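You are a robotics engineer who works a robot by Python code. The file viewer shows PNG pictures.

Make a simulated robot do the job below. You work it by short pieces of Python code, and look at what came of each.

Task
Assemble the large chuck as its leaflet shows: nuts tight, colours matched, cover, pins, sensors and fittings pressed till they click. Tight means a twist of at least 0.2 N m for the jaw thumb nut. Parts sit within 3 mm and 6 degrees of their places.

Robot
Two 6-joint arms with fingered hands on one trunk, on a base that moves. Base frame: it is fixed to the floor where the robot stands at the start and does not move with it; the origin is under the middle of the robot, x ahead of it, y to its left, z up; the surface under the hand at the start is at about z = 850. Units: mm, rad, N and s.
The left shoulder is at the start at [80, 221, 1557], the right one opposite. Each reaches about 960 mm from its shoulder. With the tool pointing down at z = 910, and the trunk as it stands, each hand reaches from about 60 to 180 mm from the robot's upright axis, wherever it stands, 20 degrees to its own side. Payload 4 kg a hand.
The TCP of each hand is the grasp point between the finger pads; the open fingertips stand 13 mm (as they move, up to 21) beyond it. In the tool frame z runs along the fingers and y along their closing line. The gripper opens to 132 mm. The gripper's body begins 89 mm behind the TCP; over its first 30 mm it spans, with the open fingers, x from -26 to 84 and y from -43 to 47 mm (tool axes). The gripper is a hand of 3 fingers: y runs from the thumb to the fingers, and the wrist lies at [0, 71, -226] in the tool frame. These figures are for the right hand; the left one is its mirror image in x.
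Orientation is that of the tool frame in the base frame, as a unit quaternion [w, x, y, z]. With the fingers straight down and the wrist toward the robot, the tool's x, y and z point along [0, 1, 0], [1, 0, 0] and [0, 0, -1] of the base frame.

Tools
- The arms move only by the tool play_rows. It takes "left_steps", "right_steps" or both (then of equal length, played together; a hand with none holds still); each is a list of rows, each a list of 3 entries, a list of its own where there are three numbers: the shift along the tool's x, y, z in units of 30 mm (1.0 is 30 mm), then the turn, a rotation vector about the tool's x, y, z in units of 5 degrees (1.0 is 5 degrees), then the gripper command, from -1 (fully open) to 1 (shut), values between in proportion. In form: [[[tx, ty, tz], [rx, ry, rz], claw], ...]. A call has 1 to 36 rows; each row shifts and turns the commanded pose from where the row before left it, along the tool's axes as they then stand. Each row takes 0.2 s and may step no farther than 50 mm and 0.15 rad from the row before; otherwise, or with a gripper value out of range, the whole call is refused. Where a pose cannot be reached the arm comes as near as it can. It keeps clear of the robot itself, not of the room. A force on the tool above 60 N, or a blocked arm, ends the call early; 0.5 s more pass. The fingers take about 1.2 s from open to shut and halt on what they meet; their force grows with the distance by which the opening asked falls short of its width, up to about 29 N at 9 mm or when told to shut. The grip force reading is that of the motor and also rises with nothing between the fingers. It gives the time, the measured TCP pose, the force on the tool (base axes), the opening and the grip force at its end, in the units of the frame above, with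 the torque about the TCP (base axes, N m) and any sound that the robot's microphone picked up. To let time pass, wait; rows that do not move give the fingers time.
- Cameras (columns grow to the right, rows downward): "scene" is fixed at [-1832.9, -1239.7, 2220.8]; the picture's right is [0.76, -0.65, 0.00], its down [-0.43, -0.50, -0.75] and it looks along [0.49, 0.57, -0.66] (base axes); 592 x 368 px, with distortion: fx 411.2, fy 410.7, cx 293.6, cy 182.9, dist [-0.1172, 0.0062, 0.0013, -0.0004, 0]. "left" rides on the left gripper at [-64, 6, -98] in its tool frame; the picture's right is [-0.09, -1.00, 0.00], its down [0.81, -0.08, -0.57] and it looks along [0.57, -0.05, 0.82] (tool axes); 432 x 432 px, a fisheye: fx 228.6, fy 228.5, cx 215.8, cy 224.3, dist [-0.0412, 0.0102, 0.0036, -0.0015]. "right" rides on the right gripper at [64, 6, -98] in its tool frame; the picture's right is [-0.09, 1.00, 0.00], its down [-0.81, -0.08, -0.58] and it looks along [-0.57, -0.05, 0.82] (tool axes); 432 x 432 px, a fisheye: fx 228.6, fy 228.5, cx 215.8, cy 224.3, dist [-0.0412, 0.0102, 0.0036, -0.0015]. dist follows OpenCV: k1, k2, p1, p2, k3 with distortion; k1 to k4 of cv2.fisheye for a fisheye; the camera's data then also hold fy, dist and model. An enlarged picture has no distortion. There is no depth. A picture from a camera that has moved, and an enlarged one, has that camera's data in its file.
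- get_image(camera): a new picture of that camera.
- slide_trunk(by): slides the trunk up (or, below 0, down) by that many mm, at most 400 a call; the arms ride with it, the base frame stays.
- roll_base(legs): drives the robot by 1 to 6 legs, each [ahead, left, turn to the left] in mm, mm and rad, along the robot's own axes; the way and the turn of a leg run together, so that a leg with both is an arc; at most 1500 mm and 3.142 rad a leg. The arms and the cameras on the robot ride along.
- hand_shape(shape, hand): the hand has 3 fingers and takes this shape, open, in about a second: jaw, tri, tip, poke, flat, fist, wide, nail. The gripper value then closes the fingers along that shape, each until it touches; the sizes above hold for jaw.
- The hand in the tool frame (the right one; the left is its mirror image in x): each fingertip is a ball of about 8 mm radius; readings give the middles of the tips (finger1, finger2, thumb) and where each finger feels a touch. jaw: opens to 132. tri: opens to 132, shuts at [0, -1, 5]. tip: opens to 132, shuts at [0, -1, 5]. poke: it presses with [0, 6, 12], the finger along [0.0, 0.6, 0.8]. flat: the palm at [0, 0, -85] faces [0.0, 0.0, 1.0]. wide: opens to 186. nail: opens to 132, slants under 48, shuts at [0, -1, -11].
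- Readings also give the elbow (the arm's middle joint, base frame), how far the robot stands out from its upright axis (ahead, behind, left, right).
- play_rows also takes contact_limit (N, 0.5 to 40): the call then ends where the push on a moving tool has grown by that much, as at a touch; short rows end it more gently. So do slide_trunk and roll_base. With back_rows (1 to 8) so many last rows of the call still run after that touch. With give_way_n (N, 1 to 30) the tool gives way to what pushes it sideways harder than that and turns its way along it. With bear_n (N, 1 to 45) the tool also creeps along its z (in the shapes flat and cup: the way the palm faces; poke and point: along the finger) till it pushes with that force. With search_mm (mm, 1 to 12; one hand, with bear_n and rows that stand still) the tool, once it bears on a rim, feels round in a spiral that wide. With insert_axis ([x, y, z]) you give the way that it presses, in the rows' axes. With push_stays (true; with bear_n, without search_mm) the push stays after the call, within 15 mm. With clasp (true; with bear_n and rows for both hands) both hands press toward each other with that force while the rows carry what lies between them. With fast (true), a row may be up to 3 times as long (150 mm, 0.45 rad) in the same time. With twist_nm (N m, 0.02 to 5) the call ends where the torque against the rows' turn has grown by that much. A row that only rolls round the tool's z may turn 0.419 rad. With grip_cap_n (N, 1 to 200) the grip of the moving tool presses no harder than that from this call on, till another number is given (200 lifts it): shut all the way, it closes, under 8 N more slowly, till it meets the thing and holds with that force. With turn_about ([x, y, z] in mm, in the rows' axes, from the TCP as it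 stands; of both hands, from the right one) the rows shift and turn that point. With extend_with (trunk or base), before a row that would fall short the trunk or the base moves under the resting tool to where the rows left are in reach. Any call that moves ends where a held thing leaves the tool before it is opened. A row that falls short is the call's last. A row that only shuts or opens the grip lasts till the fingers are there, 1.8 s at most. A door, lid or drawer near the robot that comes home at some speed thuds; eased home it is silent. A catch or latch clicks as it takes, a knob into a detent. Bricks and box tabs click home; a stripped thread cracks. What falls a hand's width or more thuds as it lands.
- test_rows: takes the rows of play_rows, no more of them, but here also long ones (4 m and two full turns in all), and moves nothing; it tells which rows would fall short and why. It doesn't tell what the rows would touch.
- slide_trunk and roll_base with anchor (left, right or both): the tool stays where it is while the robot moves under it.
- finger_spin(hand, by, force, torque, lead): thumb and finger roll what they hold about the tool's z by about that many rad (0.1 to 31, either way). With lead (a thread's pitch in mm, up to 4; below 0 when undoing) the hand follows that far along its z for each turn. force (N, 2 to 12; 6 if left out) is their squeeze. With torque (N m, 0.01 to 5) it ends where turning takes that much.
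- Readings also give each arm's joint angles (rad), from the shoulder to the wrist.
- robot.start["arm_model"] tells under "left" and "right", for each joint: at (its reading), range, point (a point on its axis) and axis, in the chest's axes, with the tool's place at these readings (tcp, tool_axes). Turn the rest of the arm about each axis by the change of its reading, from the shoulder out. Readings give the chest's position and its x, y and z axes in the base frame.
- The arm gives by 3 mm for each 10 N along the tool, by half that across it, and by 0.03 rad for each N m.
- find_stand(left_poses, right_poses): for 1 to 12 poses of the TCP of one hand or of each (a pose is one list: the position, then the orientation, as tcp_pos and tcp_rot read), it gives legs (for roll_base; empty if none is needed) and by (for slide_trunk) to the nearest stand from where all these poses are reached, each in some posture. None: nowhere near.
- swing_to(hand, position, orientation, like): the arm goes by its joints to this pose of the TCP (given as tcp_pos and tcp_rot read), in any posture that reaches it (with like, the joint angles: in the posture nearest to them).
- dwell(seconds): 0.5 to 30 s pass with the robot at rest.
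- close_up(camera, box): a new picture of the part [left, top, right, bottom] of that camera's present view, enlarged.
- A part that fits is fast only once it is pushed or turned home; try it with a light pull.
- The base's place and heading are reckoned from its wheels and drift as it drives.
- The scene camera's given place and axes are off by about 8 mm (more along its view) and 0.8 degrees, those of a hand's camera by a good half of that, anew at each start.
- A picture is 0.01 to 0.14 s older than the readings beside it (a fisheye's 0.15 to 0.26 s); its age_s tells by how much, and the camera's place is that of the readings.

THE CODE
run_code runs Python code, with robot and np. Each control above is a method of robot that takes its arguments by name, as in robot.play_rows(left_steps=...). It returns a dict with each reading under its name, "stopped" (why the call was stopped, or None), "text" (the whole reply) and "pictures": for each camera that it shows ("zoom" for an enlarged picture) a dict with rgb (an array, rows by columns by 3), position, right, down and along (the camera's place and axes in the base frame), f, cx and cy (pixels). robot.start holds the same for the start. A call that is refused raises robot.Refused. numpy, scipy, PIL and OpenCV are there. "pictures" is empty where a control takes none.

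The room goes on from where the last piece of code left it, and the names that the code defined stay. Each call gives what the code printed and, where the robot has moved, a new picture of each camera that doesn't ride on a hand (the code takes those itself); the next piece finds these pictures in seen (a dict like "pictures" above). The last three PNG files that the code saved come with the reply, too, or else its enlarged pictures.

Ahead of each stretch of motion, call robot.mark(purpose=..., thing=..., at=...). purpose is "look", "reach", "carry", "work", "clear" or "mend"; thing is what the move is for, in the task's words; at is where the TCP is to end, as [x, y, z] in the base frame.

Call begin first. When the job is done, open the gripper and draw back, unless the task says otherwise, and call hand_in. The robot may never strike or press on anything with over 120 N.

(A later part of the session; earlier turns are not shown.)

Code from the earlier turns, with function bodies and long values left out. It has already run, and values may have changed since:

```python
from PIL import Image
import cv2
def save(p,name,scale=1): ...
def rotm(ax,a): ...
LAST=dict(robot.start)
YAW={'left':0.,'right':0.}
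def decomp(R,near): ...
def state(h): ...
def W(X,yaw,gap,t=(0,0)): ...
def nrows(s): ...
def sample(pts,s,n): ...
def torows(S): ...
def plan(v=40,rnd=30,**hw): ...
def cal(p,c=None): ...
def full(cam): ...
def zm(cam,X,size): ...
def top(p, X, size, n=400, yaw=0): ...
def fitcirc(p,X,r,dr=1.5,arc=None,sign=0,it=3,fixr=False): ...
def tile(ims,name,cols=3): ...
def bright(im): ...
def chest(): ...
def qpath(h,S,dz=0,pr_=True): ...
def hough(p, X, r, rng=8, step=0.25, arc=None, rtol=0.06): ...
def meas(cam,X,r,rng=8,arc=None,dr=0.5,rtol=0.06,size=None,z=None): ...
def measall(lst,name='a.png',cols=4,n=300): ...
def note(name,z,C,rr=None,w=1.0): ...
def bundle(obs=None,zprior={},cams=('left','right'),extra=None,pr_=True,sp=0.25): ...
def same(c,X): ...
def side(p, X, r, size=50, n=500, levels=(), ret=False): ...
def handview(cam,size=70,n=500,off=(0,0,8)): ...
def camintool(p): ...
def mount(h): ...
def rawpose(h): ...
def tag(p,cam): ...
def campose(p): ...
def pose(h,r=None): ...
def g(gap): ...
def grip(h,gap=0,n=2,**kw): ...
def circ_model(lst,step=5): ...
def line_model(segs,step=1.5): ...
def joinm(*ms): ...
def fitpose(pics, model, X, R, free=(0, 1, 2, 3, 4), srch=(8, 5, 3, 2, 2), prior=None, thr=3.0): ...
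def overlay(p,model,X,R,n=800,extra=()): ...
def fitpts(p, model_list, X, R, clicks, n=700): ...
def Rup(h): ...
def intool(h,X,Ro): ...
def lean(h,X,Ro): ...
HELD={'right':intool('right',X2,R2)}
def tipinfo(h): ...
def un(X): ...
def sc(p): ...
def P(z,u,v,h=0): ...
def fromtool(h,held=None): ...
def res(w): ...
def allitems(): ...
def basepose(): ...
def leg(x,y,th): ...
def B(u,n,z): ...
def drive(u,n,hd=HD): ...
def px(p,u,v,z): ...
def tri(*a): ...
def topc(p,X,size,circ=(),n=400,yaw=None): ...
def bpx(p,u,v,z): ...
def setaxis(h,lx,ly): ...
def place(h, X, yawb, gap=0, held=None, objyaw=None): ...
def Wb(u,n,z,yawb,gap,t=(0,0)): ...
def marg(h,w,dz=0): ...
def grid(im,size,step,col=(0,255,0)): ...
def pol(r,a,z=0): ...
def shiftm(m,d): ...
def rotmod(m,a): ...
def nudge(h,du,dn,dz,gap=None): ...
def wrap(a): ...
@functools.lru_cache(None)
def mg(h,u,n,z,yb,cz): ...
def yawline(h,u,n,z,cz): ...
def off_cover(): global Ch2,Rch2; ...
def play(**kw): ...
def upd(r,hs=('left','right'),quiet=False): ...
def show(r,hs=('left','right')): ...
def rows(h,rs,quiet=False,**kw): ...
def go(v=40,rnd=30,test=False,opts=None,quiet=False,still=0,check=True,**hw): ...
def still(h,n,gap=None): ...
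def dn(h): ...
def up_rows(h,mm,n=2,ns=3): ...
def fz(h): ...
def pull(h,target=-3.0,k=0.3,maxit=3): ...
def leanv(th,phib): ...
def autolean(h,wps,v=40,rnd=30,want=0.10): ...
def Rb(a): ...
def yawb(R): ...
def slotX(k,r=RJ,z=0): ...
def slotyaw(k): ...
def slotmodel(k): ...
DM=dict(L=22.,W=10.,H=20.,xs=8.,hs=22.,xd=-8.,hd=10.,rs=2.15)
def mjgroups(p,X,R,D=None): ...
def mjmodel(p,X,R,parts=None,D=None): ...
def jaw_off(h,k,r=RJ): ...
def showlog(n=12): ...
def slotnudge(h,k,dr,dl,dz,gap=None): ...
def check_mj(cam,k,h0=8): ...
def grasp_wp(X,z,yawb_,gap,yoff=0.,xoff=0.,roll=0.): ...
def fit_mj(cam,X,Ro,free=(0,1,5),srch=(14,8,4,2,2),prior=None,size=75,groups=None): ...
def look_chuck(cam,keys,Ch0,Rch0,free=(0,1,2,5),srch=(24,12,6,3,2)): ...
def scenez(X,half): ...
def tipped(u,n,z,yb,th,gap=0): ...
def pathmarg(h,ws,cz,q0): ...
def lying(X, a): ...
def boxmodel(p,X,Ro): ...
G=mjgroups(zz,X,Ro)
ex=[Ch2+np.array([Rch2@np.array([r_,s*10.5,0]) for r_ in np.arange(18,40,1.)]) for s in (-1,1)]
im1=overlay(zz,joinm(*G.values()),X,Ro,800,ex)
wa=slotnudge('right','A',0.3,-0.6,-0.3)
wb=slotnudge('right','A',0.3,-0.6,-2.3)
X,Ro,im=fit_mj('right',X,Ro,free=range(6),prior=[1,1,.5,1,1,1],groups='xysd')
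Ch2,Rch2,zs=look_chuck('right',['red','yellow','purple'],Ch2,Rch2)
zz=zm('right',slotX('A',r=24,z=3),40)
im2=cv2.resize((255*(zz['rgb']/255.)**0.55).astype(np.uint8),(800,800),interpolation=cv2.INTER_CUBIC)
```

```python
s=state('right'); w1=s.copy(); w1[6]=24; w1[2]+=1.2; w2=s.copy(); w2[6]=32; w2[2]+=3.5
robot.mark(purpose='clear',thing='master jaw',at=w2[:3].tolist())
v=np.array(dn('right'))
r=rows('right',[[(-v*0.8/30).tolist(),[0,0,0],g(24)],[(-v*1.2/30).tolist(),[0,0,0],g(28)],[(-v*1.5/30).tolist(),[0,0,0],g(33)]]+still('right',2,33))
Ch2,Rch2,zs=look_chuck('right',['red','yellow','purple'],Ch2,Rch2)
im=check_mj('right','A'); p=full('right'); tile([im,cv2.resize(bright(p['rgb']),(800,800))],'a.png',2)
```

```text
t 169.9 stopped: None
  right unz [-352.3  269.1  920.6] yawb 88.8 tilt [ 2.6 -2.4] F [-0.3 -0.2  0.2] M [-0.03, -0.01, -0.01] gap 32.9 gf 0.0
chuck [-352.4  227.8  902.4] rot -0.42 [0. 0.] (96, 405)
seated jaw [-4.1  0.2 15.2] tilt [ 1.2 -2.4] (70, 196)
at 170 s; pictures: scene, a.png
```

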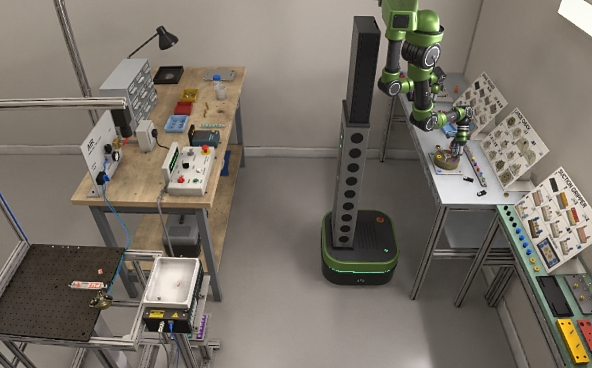

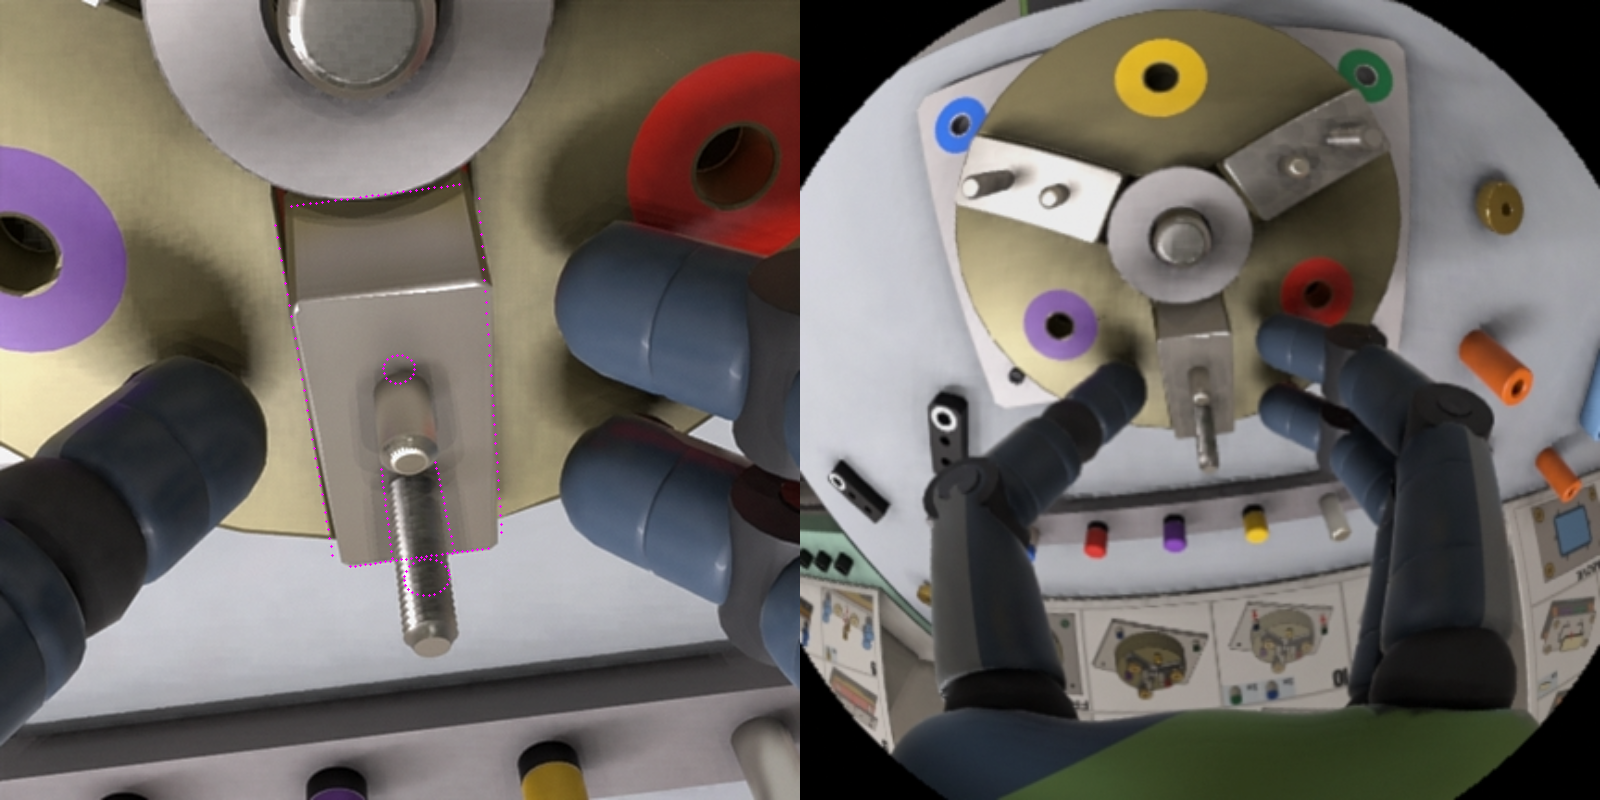

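```python
best=None
for th in (8,12,16):
  for rr_,hh in ((45,14),(46,13),(44,15)):
    X=slotX('A',r=rr_,z=hh); Ro=Rb(slotyaw('A'))@rotm([0,1,0],np.radians(th))
    if best is None: zz=zm('right',X+[0,0,5],85)
    G=mjgroups(zz,X,Ro); m=joinm(*[G[q] for q in G if q[0]!='b'])
    X,Ro,n_=fitpose(zz,m,X,Ro,free=range(6),srch=(20,14,8,5,3,2,2),prior=[3,3,3,4,4,2])
    Rl=Rb(slotyaw('A')).T; print(th,Rl@(X-slotX('A')),np.degrees(Rl@Ro[:,2]),n_,'inner bottom',Rl@(X+Ro@np.array([-22,0,-20])-Ch2),'outer bottom',Rl@(X+Ro@np.array([22,0,-20])-Ch2))
    if best is None or n_[0]>best[0]: best=(n_[0],X,Ro,m)
_,Xa,Ra,m=best
Image.fromarray(overlay(zz,m,Xa,Ra,800)).save('a.png')
print(DM)
zl=scenez(slotX('A',z=10),14); save(zl,'b.png',2)
```

```text
8 [ 3.1  0.1 13.7] [14.7  1.5 55.3] (110, 196) inner bottom [18.7  0.   0. ] outer bottom [ 61.2  -1.  -11.3]
8 [ 3.1  0.  13.6] [14.7  1.5 55.4] (105, 196) inner bottom [18.8  0.  -0.1] outer bottom [ 61.3  -1.  -11.4]
8 [ 3.8  0.4 12.5] [14.1  0.2 55.5] (110, 196) inner bottom [19.6  0.5 -1.5] outer bottom [ 62.2   0.1 -12.3]
12 [ 3.1  0.  13.6] [14.8  1.6 55.3] (106, 196) inner bottom [18.7 -0.  -0. ] outer bottom [ 61.2  -1.  -11.3]
12 [ 3.   0.1 13.8] [14.8  1.2 55.3] (100, 196) inner bottom [18.6 -0.   0.2] outer bottom [ 61.1  -0.7 -11.1]
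12 [ 3.3  0.4 13.4] [14.6 -0.2 55.4] (117, 196) inner bottom [18.9  0.7 -0.4] outer bottom [ 61.5   0.4 -11.6]
16 [ 3.   0.  13.7] [14.8  1.5 55.3] (105, 196) inner bottom [18.6  0.   0.1] outer bottom [ 61.1  -1.  -11.2]
16 [ 3.1  0.  13.7] [14.7  1.5 55.3] (105, 196) inner bottom [18.7  0.  -0. ] outer bottom [ 61.2  -1.  -11.3]
16 [ 3.1  0.  13.7] [14.8  1.5 55.3] (101, 196) inner bottom [18.7  0.   0. ] outer bottom [ 61.2  -1.  -11.3]
{'L': 22.0, 'W': 10.0, 'H': 20.0, 'xs': 8.0, 'hs': 22.0, 'xd': -8.0, 'hd': 10.0, 'rs': 2.15}
at 170 s; pictures: a.png, b.png
```

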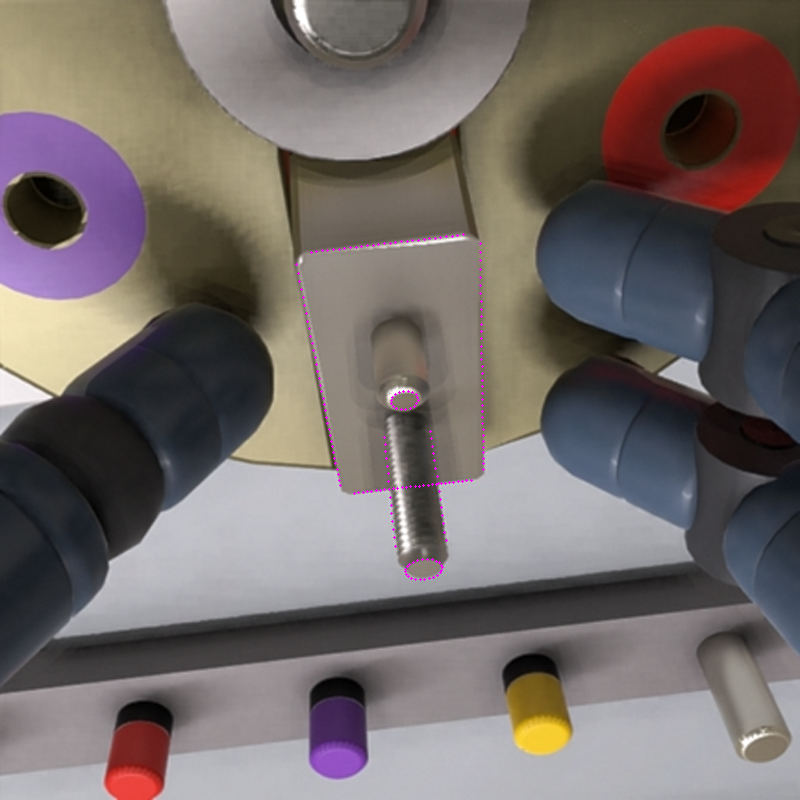

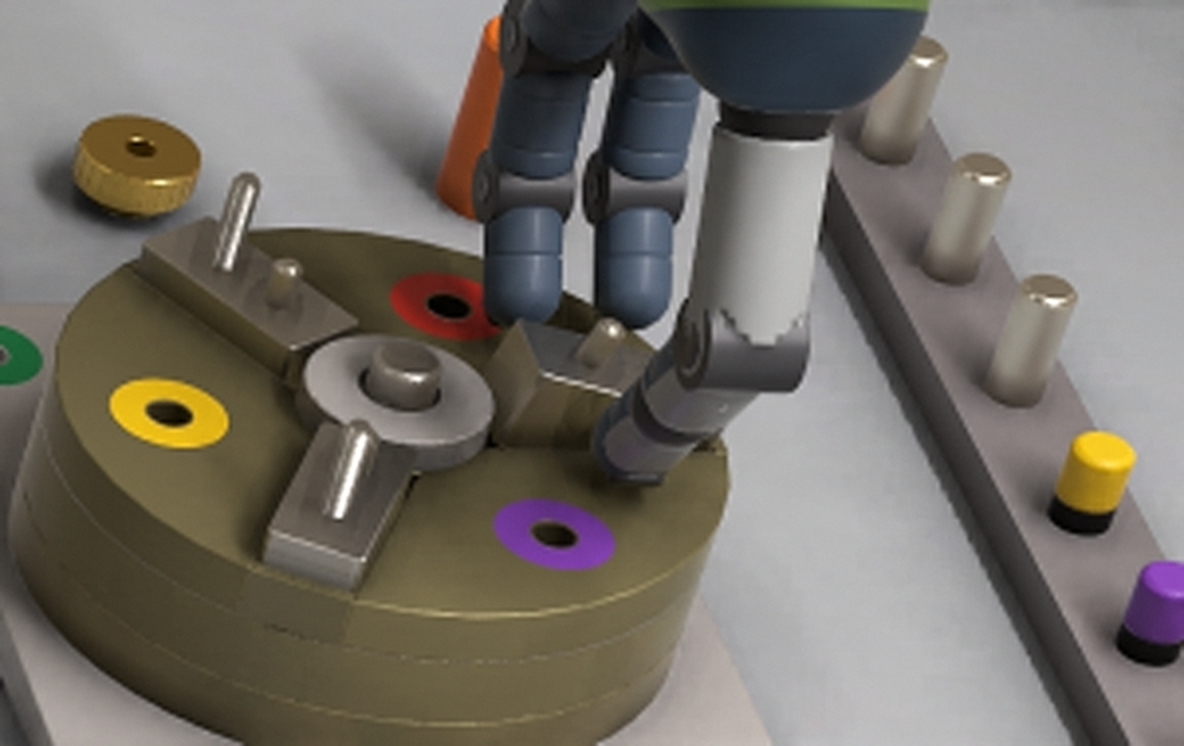

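```python
Xg=slotX('A',r=37.5); w=grasp_wp(Xg,Ch2[2]+17.0,slotyaw('A')+90,24,0.3,roll=3.5); w2=w.copy(); w2[2]=Ch2[2]+14.3
print(un(w[:3]),w, un(state('right')[:3]))
robot.mark(purpose='mend',thing='master jaw',at=w2[:3].tolist())
r=go(right=[w,w2],v=2.0,rnd=1,still=2,opts=dict(contact_limit=2)); tipinfo('right')
Ch2,Rch2,zs=look_chuck('right',['red','yellow','purple'],Ch2,Rch2)
def fit_tilt(X,Ro,prior=[3,3,3,4,4,2],srch=(14,8,5,3,2,2),cam='right',k='A'):
    zz=zm(cam,X+[0,0,5],85); G=mjgroups(zz,X,Ro); m=joinm(*[G[q] for q in G if q[0]!='b'])
    X,Ro,n_=fitpose(zz,m,X,Ro,free=range(6),srch=srch,prior=prior)
    Rl=Rb(slotyaw(k)).T; print('centre',Rl@(X-slotX(k)),'tilt',np.degrees(np.arcsin(Rl@Ro[:,2]))[:2],n_,'inner bottom',Rl@(X+Ro@np.array([-22,0,-20])-Ch2),'outer bottom',Rl@(X+Ro@np.array([22,0,-20])-Ch2))
    return X,Ro,overlay(zz,m,X,Ro,800)
Xa,Ra,im=fit_tilt(slotX('A',r=45.2,z=13.5),Rb(slotyaw('A'))@rotm([0,1,0],np.radians(14.7)))
T,R=pose('right'); print('tips in slot frame',(T+np.array(LAST['right_fingertips'])@R.T-Ch2)@Rb(slotyaw('A')))
Image.fromarray(im).save('a.png')
```

```text
[-353.3  265.3  919.4] [ -23.8 -441.2  919.4   49.6    2.7   -2.3   24. ] [-352.3  269.1  920.6]
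t 171.6 stopped: stopped in row 6 (right hand): the force on the tool changed by as much as was asked; the commanded pose now lies on the row's line, as far along as the tool got
  right unz [-352.9  266.   918.8] yawb 89.4 tilt [ 2.7 -2.2] F [0.6 0.  2.9] M [-0.06, -0.01, -0.01] gap 23.6 gf 0.1
     tips [[12.0, 20.0, 5.9], [-12.4, 19.9, 5.4], [-0.7, -19.7, 4.4]] touch [None, None, [-0.4, -22.2, 14.0]]
     miss right [0.4 0.7 2.1] [-0.1  0.1  0. ]
centres z [914.2 914.7 913.2]
  touch 2 [ -36.6 -457.7  903.5] dist 9.9 down 79 deg
chuck [-351.5  228.   903.7] rot -0.32 [0. 0.] (97, 405)
centre [ 3.3  0.4 13.4] tilt [14.9 -0.3] (131, 196) inner bottom [18.9  0.6 -0.3] outer bottom [ 61.4   0.4 -11.6]
tips in slot frame [[ 26.1  19.2  10.5]
 [ 50.5  18.9  10.9]
 [ 38.6 -20.6   9.5]]
at 172 s; pictures: scene, a.png
```

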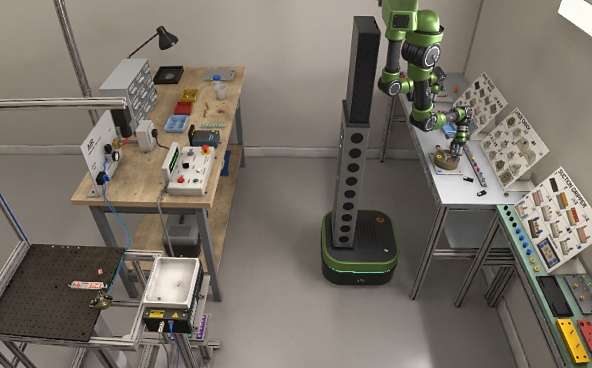

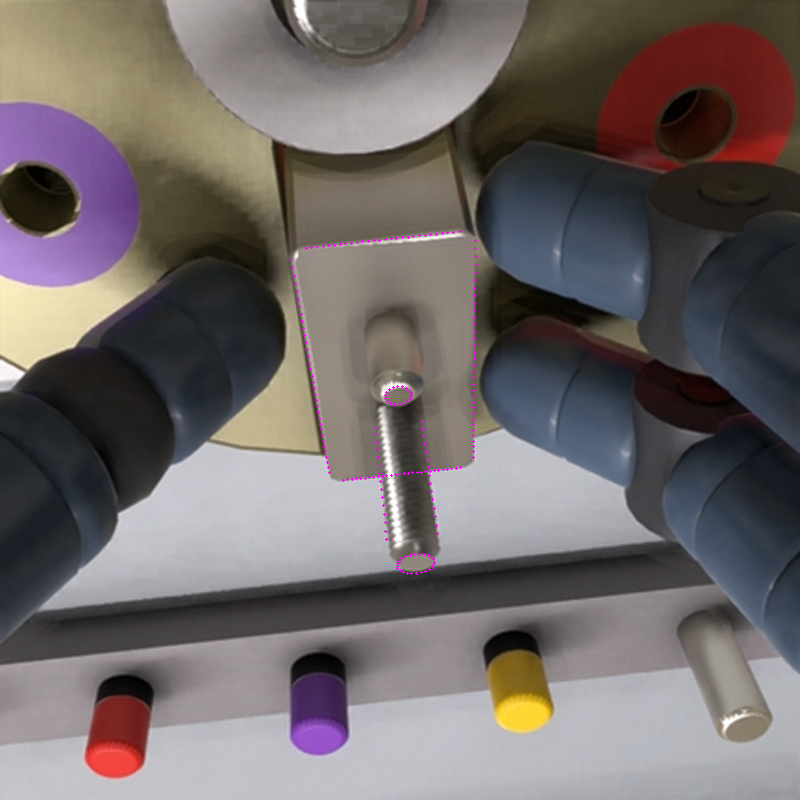

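```python
r=grip('right',0,4,grip_cap_n=11,bear_n=2); tipinfo('right')
Ch2,Rch2,zs=look_chuck('right',['red','yellow','purple'],Ch2,Rch2)
Xa,Ra,im=fit_tilt(slotX('A',r=45.2,z=13.5),Rb(slotyaw('A'))@rotm([0,1,0],np.radians(14.7)))
T,R=pose('right'); print('tips in slot frame',(T+np.array(LAST['right_fingertips'])@R.T-Ch2)@Rb(slotyaw('A')))
HELD['right']=lean('right',Xa,Ra)
Image.fromarray(im).save('a.png')
```

```text
t 174.2 stopped: None
  right unz [-354.4  264.6  916.2] yawb 89.4 tilt [ 2.7 -2.3] F [0.3 0.1 2. ] M [0.01, 0.0, -0.02] gap 17.7 gf 10.5
     tips [[12.1, 16.4, 4.8], [-11.7, 16.1, 4.7], [0.2, -16.3, 2.7]] touch [[12.2, 11.4, 5.3], [-12.1, 10.9, 4.2], [-0.4, -9.6, 4.2]]
centres z [912.4 912.5 912.5]
  touch 0 [ -26.7 -424.8  911.6] dist 5.0 down 9 deg
  touch 1 [  -8.6 -441.   912.7] dist 5.2 down -2 deg
  touch 2 [ -30.8 -448.9  911.4] dist 6.9 down 9 deg
chuck [-352.6  226.6  901.6] rot -0.36 [0. 0.] (103, 405)
centre [ 3.2 -0.4 13.4] tilt [14.7 -0.6] (98, 196) inner bottom [18.9 -0.1 -0.4] outer bottom [ 61.4  -0.3 -11.6]
tips in slot frame [[ 26.   15.2  10.8]
 [ 49.8  14.8  10.8]
 [ 37.7 -17.6  10.8]]
in tool [-7.21, 1.1, 1.24] axis lean deg (x,y) [-14.5   2.9]
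at 174 s; pictures: scene, a.png
```

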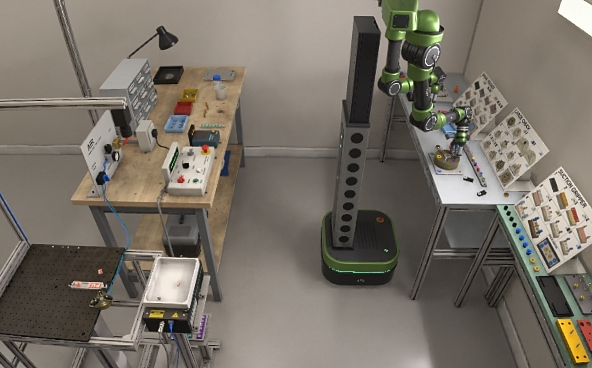

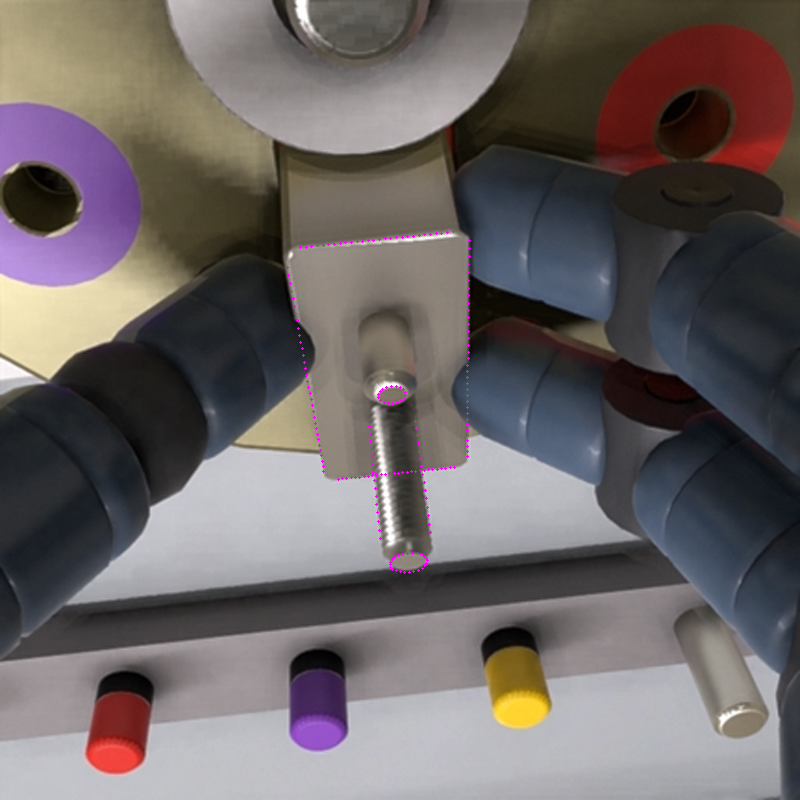

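```python
T0,R0=pose('right'); Rs=Rb(slotyaw('A')); P=Xa+Ra@np.array([-22,0,-20.]); wps=[]
for th,off in ((2,(0,0.2,0.9)),(5,(0.2,0.4,1.0)),(9,(0.7,0.6,0.9)),(12.2,(1.4,0.6,0.6))):
    Q=rotm(Rs[:,1],np.radians(-th)); R=Q@R0; T=P+Q@(T0-P)+Rs@np.array(off); y,t=decomp(R,YAW['right']); wps.append(W(T,y,0,t))
S=np.array([state('right')]+wps); S[:,6]=0
rs=torows(S)+still('right',2,0)
print(robot.test_rows(right_steps=rs)['text'][:200])
robot.mark(purpose='mend',thing='master jaw',at=wps[-1][:3].tolist())
r=rows('right',rs,contact_limit=6); tipinfo('right')
X,Ro=fromtool('right')
Ch2,Rch2,zs=look_chuck('right',['red','yellow','purple'],Ch2,Rch2)
Xa,Ra,im=fit_tilt(X,Ro,prior=[2,2,1,3,3,2]); HELD['right']=lean('right',Xa,Ra)
Image.fromarray(im).save('a.png')
```

```text
every row is in reach
right fingertips at the last pose, as now bent (base frame): [[-23.0, -420.0, 914.0], [-6.0, -436.0, 919.0], [-35.0, -452.0, 916.0]]
t 175.7 stopped: None
  right unz [-353.   261.6  921.4] yawb 89.8 tilt [ -5.1 -11.6] F [-0.2  0.5 -1.4] M [-0.02, -0.02, 0.02] gap 17.2 gf 10.9
     tips [[12.1, 16.4, 4.8], [-11.7, 16.1, 4.7], [0.2, -16.3, 2.7]] touch [[12.5, 9.9, 5.0], [-12.2, 10.4, 4.7], [0.4, -9.7, 4.5]]
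centres z [915.1 920.2 917.7]
  touch 0 [ -28.4 -423.5  914.5] dist 6.5 down 6 deg
  touch 1 [  -9.9 -438.8  920. ] dist 5.7 down 2 deg
  touch 2 [ -32.1 -446.1  916.3] dist 6.8 down 12 deg
chuck [-351.8  226.5  903.8] rot -0.33 [0. 0.] (67, 405)
centre [ 0.7  0.1 17.5] tilt [ 3.5 -0.3] (114, 196) inner bottom [19.5  0.4 -1.1] outer bottom [63.4 -0.  -3.8]
in tool [-7.36, 0.95, 1.71] axis lean deg (x,y) [-15.4   3.2]
at 176 s; pictures: scene, a.png
```

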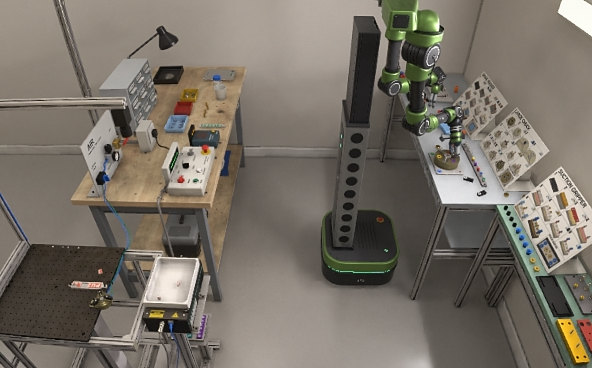

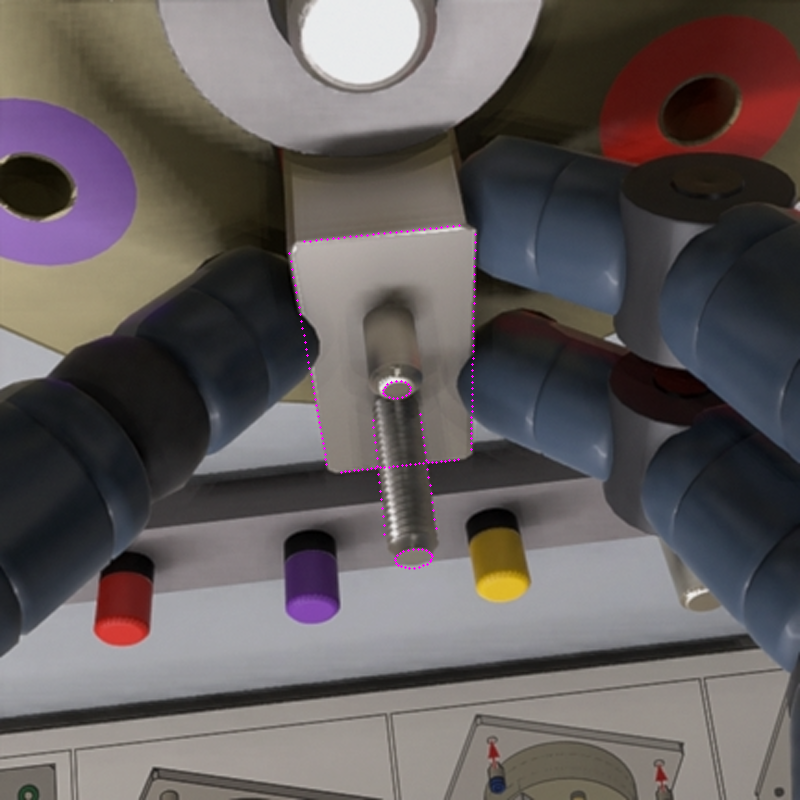

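```python
wa=slotnudge('right','A',1.0,-0.1,0.0); wb=slotnudge('right','A',1.1,-0.1,-3.5)
r=go(right=[wa,wb],v=0.9,rnd=0.2,still=2,opts=dict(contact_limit=3.5)); tipinfo('right')
X,Ro=fromtool('right')
Ch2,Rch2,zs=look_chuck('right',['red','yellow','purple'],Ch2,Rch2)
Xa,Ra,im=fit_tilt(X,Ro,prior=[2,2,1,3,3,2]); HELD['right']=lean('right',Xa,Ra)
zl=scenez(slotX('A',z=10),11); save(zl,'b.png',2)
Image.fromarray(im).save('a.png')
```

```text
t 177.4 stopped: None
  right unz [-354.2  264.2  918.2] yawb 89.8 tilt [ -5.1 -11.7] F [-0.2 -1.3  1.5] M [0.05, 0.05, 0.04] gap 16.7 gf 10.9
     tips [[12.1, 16.4, 4.8], [-11.7, 16.1, 4.7], [-0.8, -15.9, 3.8]] touch [[13.0, 11.3, 6.8], [-10.4, 9.1, 5.2], [0.7, -11.2, 5.5]]
     miss right [-1.1  1.5  0.4] [-0.   0.  -0.1]
centres z [912.  917.1 913.7]
  touch 0 [ -26.4 -424.8  909.6] dist 5.6 down 26 deg
  touch 1 [ -10.7 -441.2  915.9] dist 7.1 down 10 deg
  touch 2 [ -31.9 -449.8  912. ] dist 5.2 down 19 deg
chuck [-352.9  228.   902.6] rot -0.31 [0. 0.] (99, 405)
centre [ 1.7 -0.6 15.4] tilt [ 3.7 -1.4] (119, 196) inner bottom [20.4 -0.  -3.1] outer bottom [64.3 -0.3 -6. ]
in tool [-7.28, 0.42, 1.86] axis lean deg (x,y) [-15.8   2.2]
at 177 s; pictures: scene, b.png, a.png
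```

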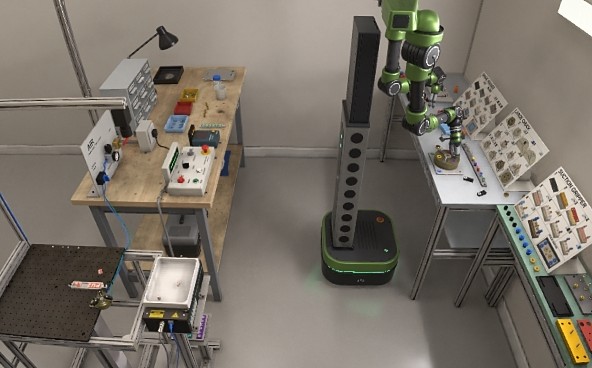

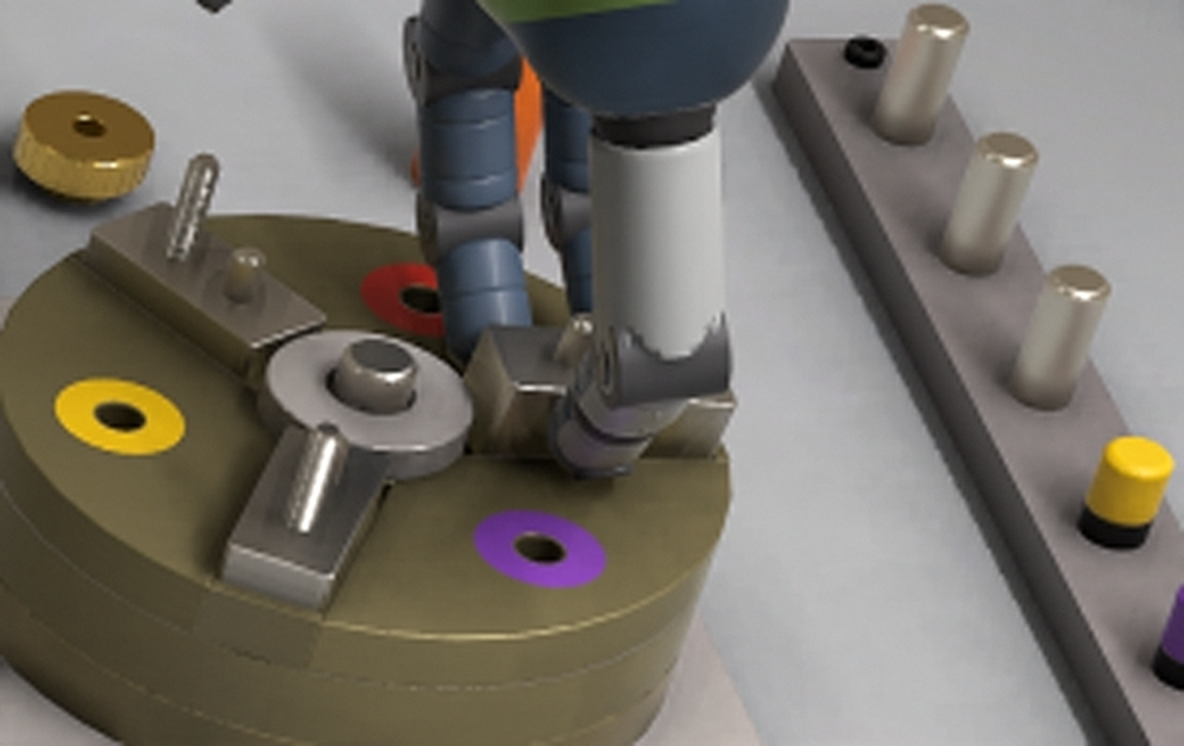

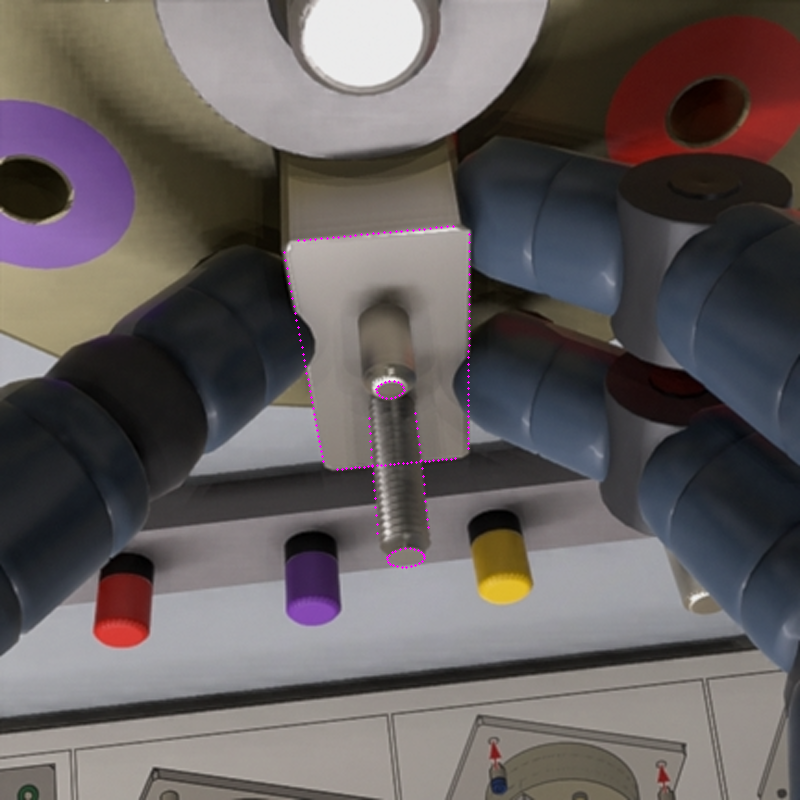

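```python
s=state('right'); s[2]+=3.5
robot.mark(purpose='clear',thing='master jaw',at=s[:3].tolist())
v=np.array(dn('right'))
r=rows('right',[[(-v*0.3/30).tolist(),[0,0,0],g(24)],[(-v*1.2/30).tolist(),[0,0,0],g(28)],[(-v*2/30).tolist(),[0,0,0],g(33)]]+still('right',2,33))
Ch2,Rch2,zs=look_chuck('right',['red','yellow','purple'],Ch2,Rch2)
im=check_mj('right','A'); p=full('right'); tile([im,cv2.resize(bright(p['rgb']),(800,800))],'a.png',2)
zl=scenez(slotX('A',z=10),11); save(zl,'b.png',2)
```

```text
t 179.3 stopped: None
  right unz [-354.4  264.2  920.4] yawb 89.9 tilt [ -5.1 -11.6] F [-0.1 -0.1 -0.4] M [0.01, 0.0, -0.01] gap 33.7 gf 0.1
chuck [-352.6  228.1  902.5] rot -0.25 [0. 0.] (98, 405)
seated jaw [-3.   0.1 11.7] tilt [ 0.2 -6.1] (69, 196)
at 179 s; pictures: scene, a.png, b.png
```

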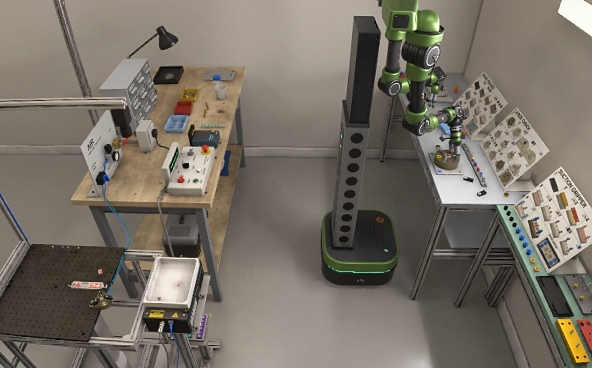

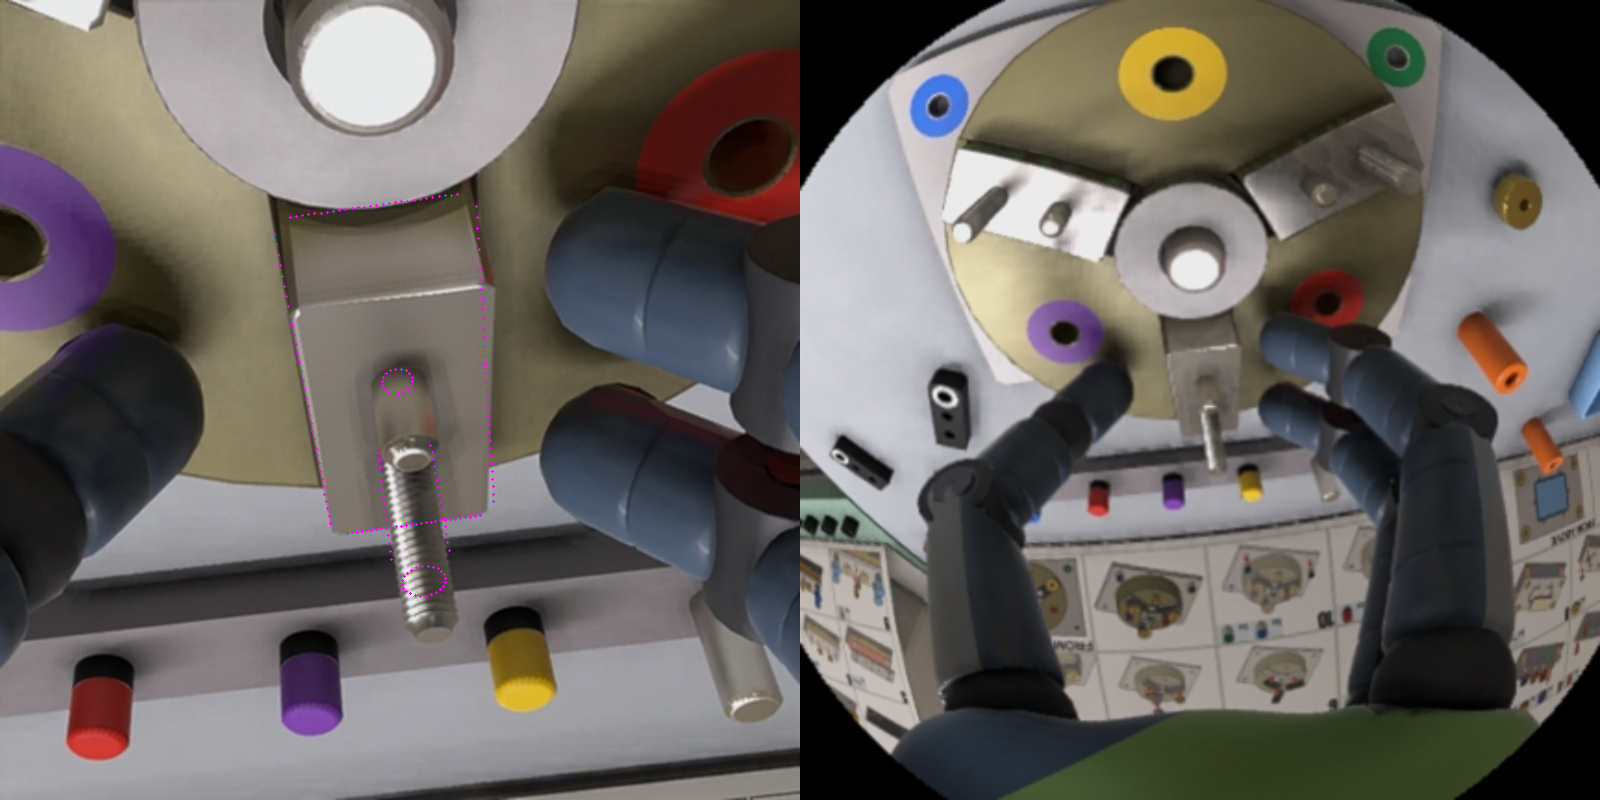

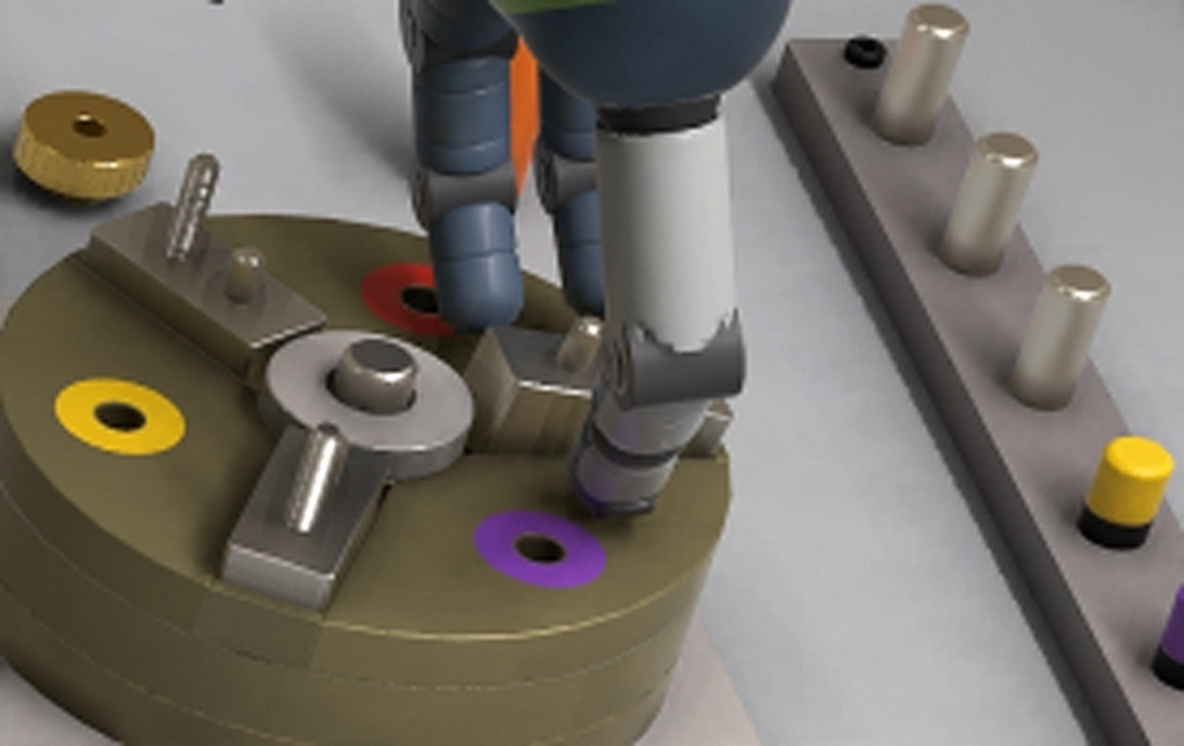

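```python
for th,rr_,hh in ((6,43.8,14.5),(8,44,13.5),(5,43.5,15.5)):
    Xa,Ra,im=fit_tilt(slotX('A',r=rr_,z=hh),Rb(slotyaw('A'))@rotm([0,1,0],np.radians(th)))
Image.fromarray(im).save('a.png')
```

```text
centre [ 3.4  0.3 13.3] tilt [5.3 1.5] (114, 196) inner bottom [21.7 -0.  -4.6] outer bottom [65.5 -0.4 -8.6]
centre [ 4.9  0.5 11.9] tilt [4.4 1.5] (104, 196) inner bottom [23.4  0.4 -6.4] outer bottom [67.2 -0.3 -9.8]
centre [ 3.4  0.3 13.3] tilt [5.3 1.6] (115, 196) inner bottom [21.7 -0.  -4.6] outer bottom [65.5 -0.4 -8.6]
at 179 s; pictures: a.png
```

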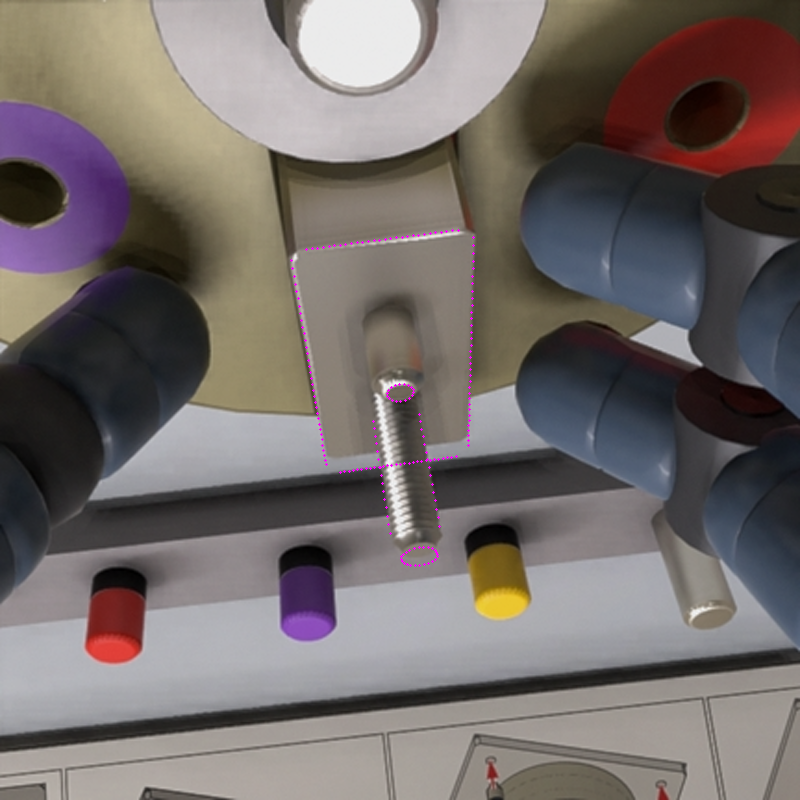

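```python
res=[]
zz=zm('right',slotX('A',r=44,z=18),85)
for th in (6,8,10,12):
  for rr_,hh in ((43.5,14.5),(44.5,13.5),(44.5,12.5),(43.5,13)):
    X=slotX('A',r=rr_,z=hh); Ro=Rb(slotyaw('A'))@rotm([0,1,0],np.radians(th)); G=mjgroups(zz,X,Ro); m=joinm(*[G[q] for q in G if q[0]!='b'],G['x+1'],G['stop'])
    X,Ro,n_=fitpose(zz,m,X,Ro,free=range(6),srch=(8,5,3,2,2),prior=[3,3,3,4,4,2]); res.append((n_[0],X,Ro,m))
res.sort(key=lambda a:-a[0]); Rl=Rb(slotyaw('A')).T
for n0,X,Ro,m in res[:5]: print(n0,Rl@(X-slotX('A')),np.degrees(np.arcsin(Rl@Ro[:,2]))[:2],'ib',Rl@(X+Ro@np.array([-22,0,-20])-Ch2),'ob',Rl@(X+Ro@np.array([22,0,-20])-Ch2))
_,Xa,Ra,m=res[0]; Image.fromarray(overlay(zz,m,Xa,Ra,800)).save('a.png')
```

```text
167 [ 2.3  0.4 13.1] [9.  1.3] ib [19.5 -0.  -3.3] ob [ 63.   -0.2 -10.1]
167 [ 2.3  0.4 13.1] [9.  1.3] ib [19.4 -0.  -3.1] ob [ 62.9  -0.2 -10.1]
165 [ 2.4  0.4 13. ] [9.  1.3] ib [19.5 -0.  -3.3] ob [ 63.   -0.1 -10.2]
160 [ 2.4  0.4 13. ] [8.9 1.3] ib [19.6 -0.  -3.3] ob [ 63.   -0.2 -10.2]
153 [ 3.2  0.4 12.5] [9.4 1.5] ib [20.3 -0.1 -3.7] ob [ 63.7  -0.2 -10.8]
at 179 s; pictures: a.png
```

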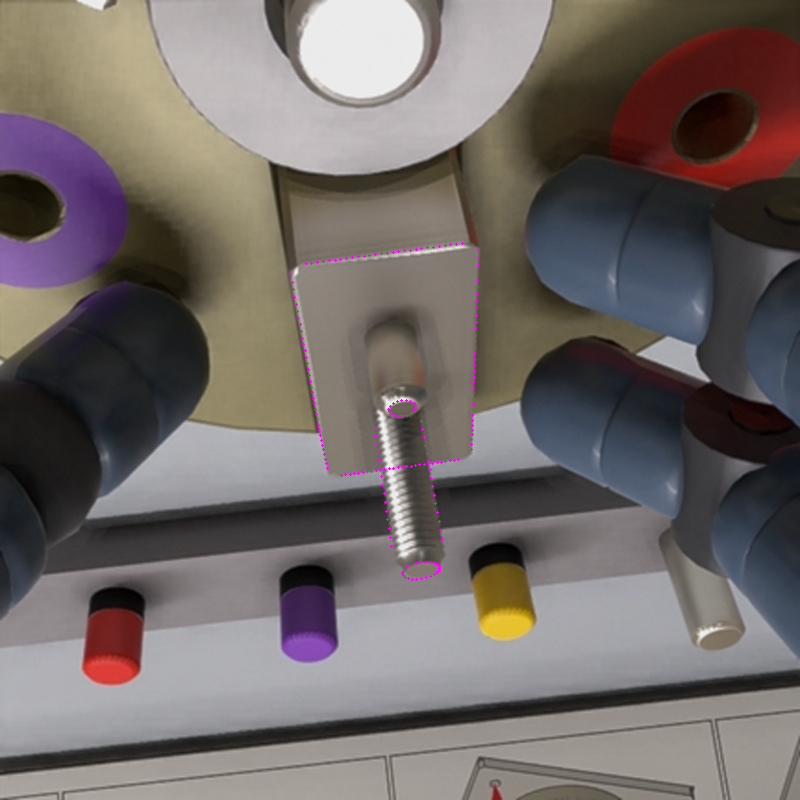

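```python
T0,R0=pose('right'); Rs=Rb(slotyaw('A')); th=np.array(LAST['right_fingertips'][2]); nail=R0@(th+np.array([0,-2,10.0])); s0=state('right')
print('nail now',(T0+nail-Ch2)@Rs)
def nailwp(r_,l,z_): 
    s=s0.copy(); s[:3]=Ch2+Rs@np.array([r_,l,z_])-nail; return s
wps=[nailwp(28,-24,17),nailwp(26,-8,22.5),nailwp(26,0,21)]
robot.mark(purpose='mend',thing='master jaw',at=nailwp(24,0,7.0)[:3].tolist())
r=go(right=wps,v=12,rnd=6,still=1)
Ch2,Rch2,zs=look_chuck('right',['red','yellow','purple'],Ch2,Rch2)
T0,R0=pose('right'); print('nail now',(T0+nail-Ch2)@Rs)
im,z_=handview('right',80,800,off=(0,-20,14)); Image.fromarray(im).save('a.png')
zl=scenez(slotX('A',z=10),11); save(zl,'b.png',2)
```

```text
nail now [ 39.2 -29.2   2.5]
t 181.1 stopped: None
  right unz [-324.3  252.3  939.1] yawb 89.8 tilt [ -5.1 -11.7] F [ 0.  -0.6 -0.8] M [-0.02, 0.0, -0.04] gap 33.3 gf 0.1
     miss right [0.9 1.2 0.2] [-0.  -0.  -0.1]
chuck [-352.3  228.2  903.1] rot -0.33 [0. 0.] (114, 405)
nail now [27.1  0.6 20.7]
at 181 s; pictures: scene, a.png, b.png
```

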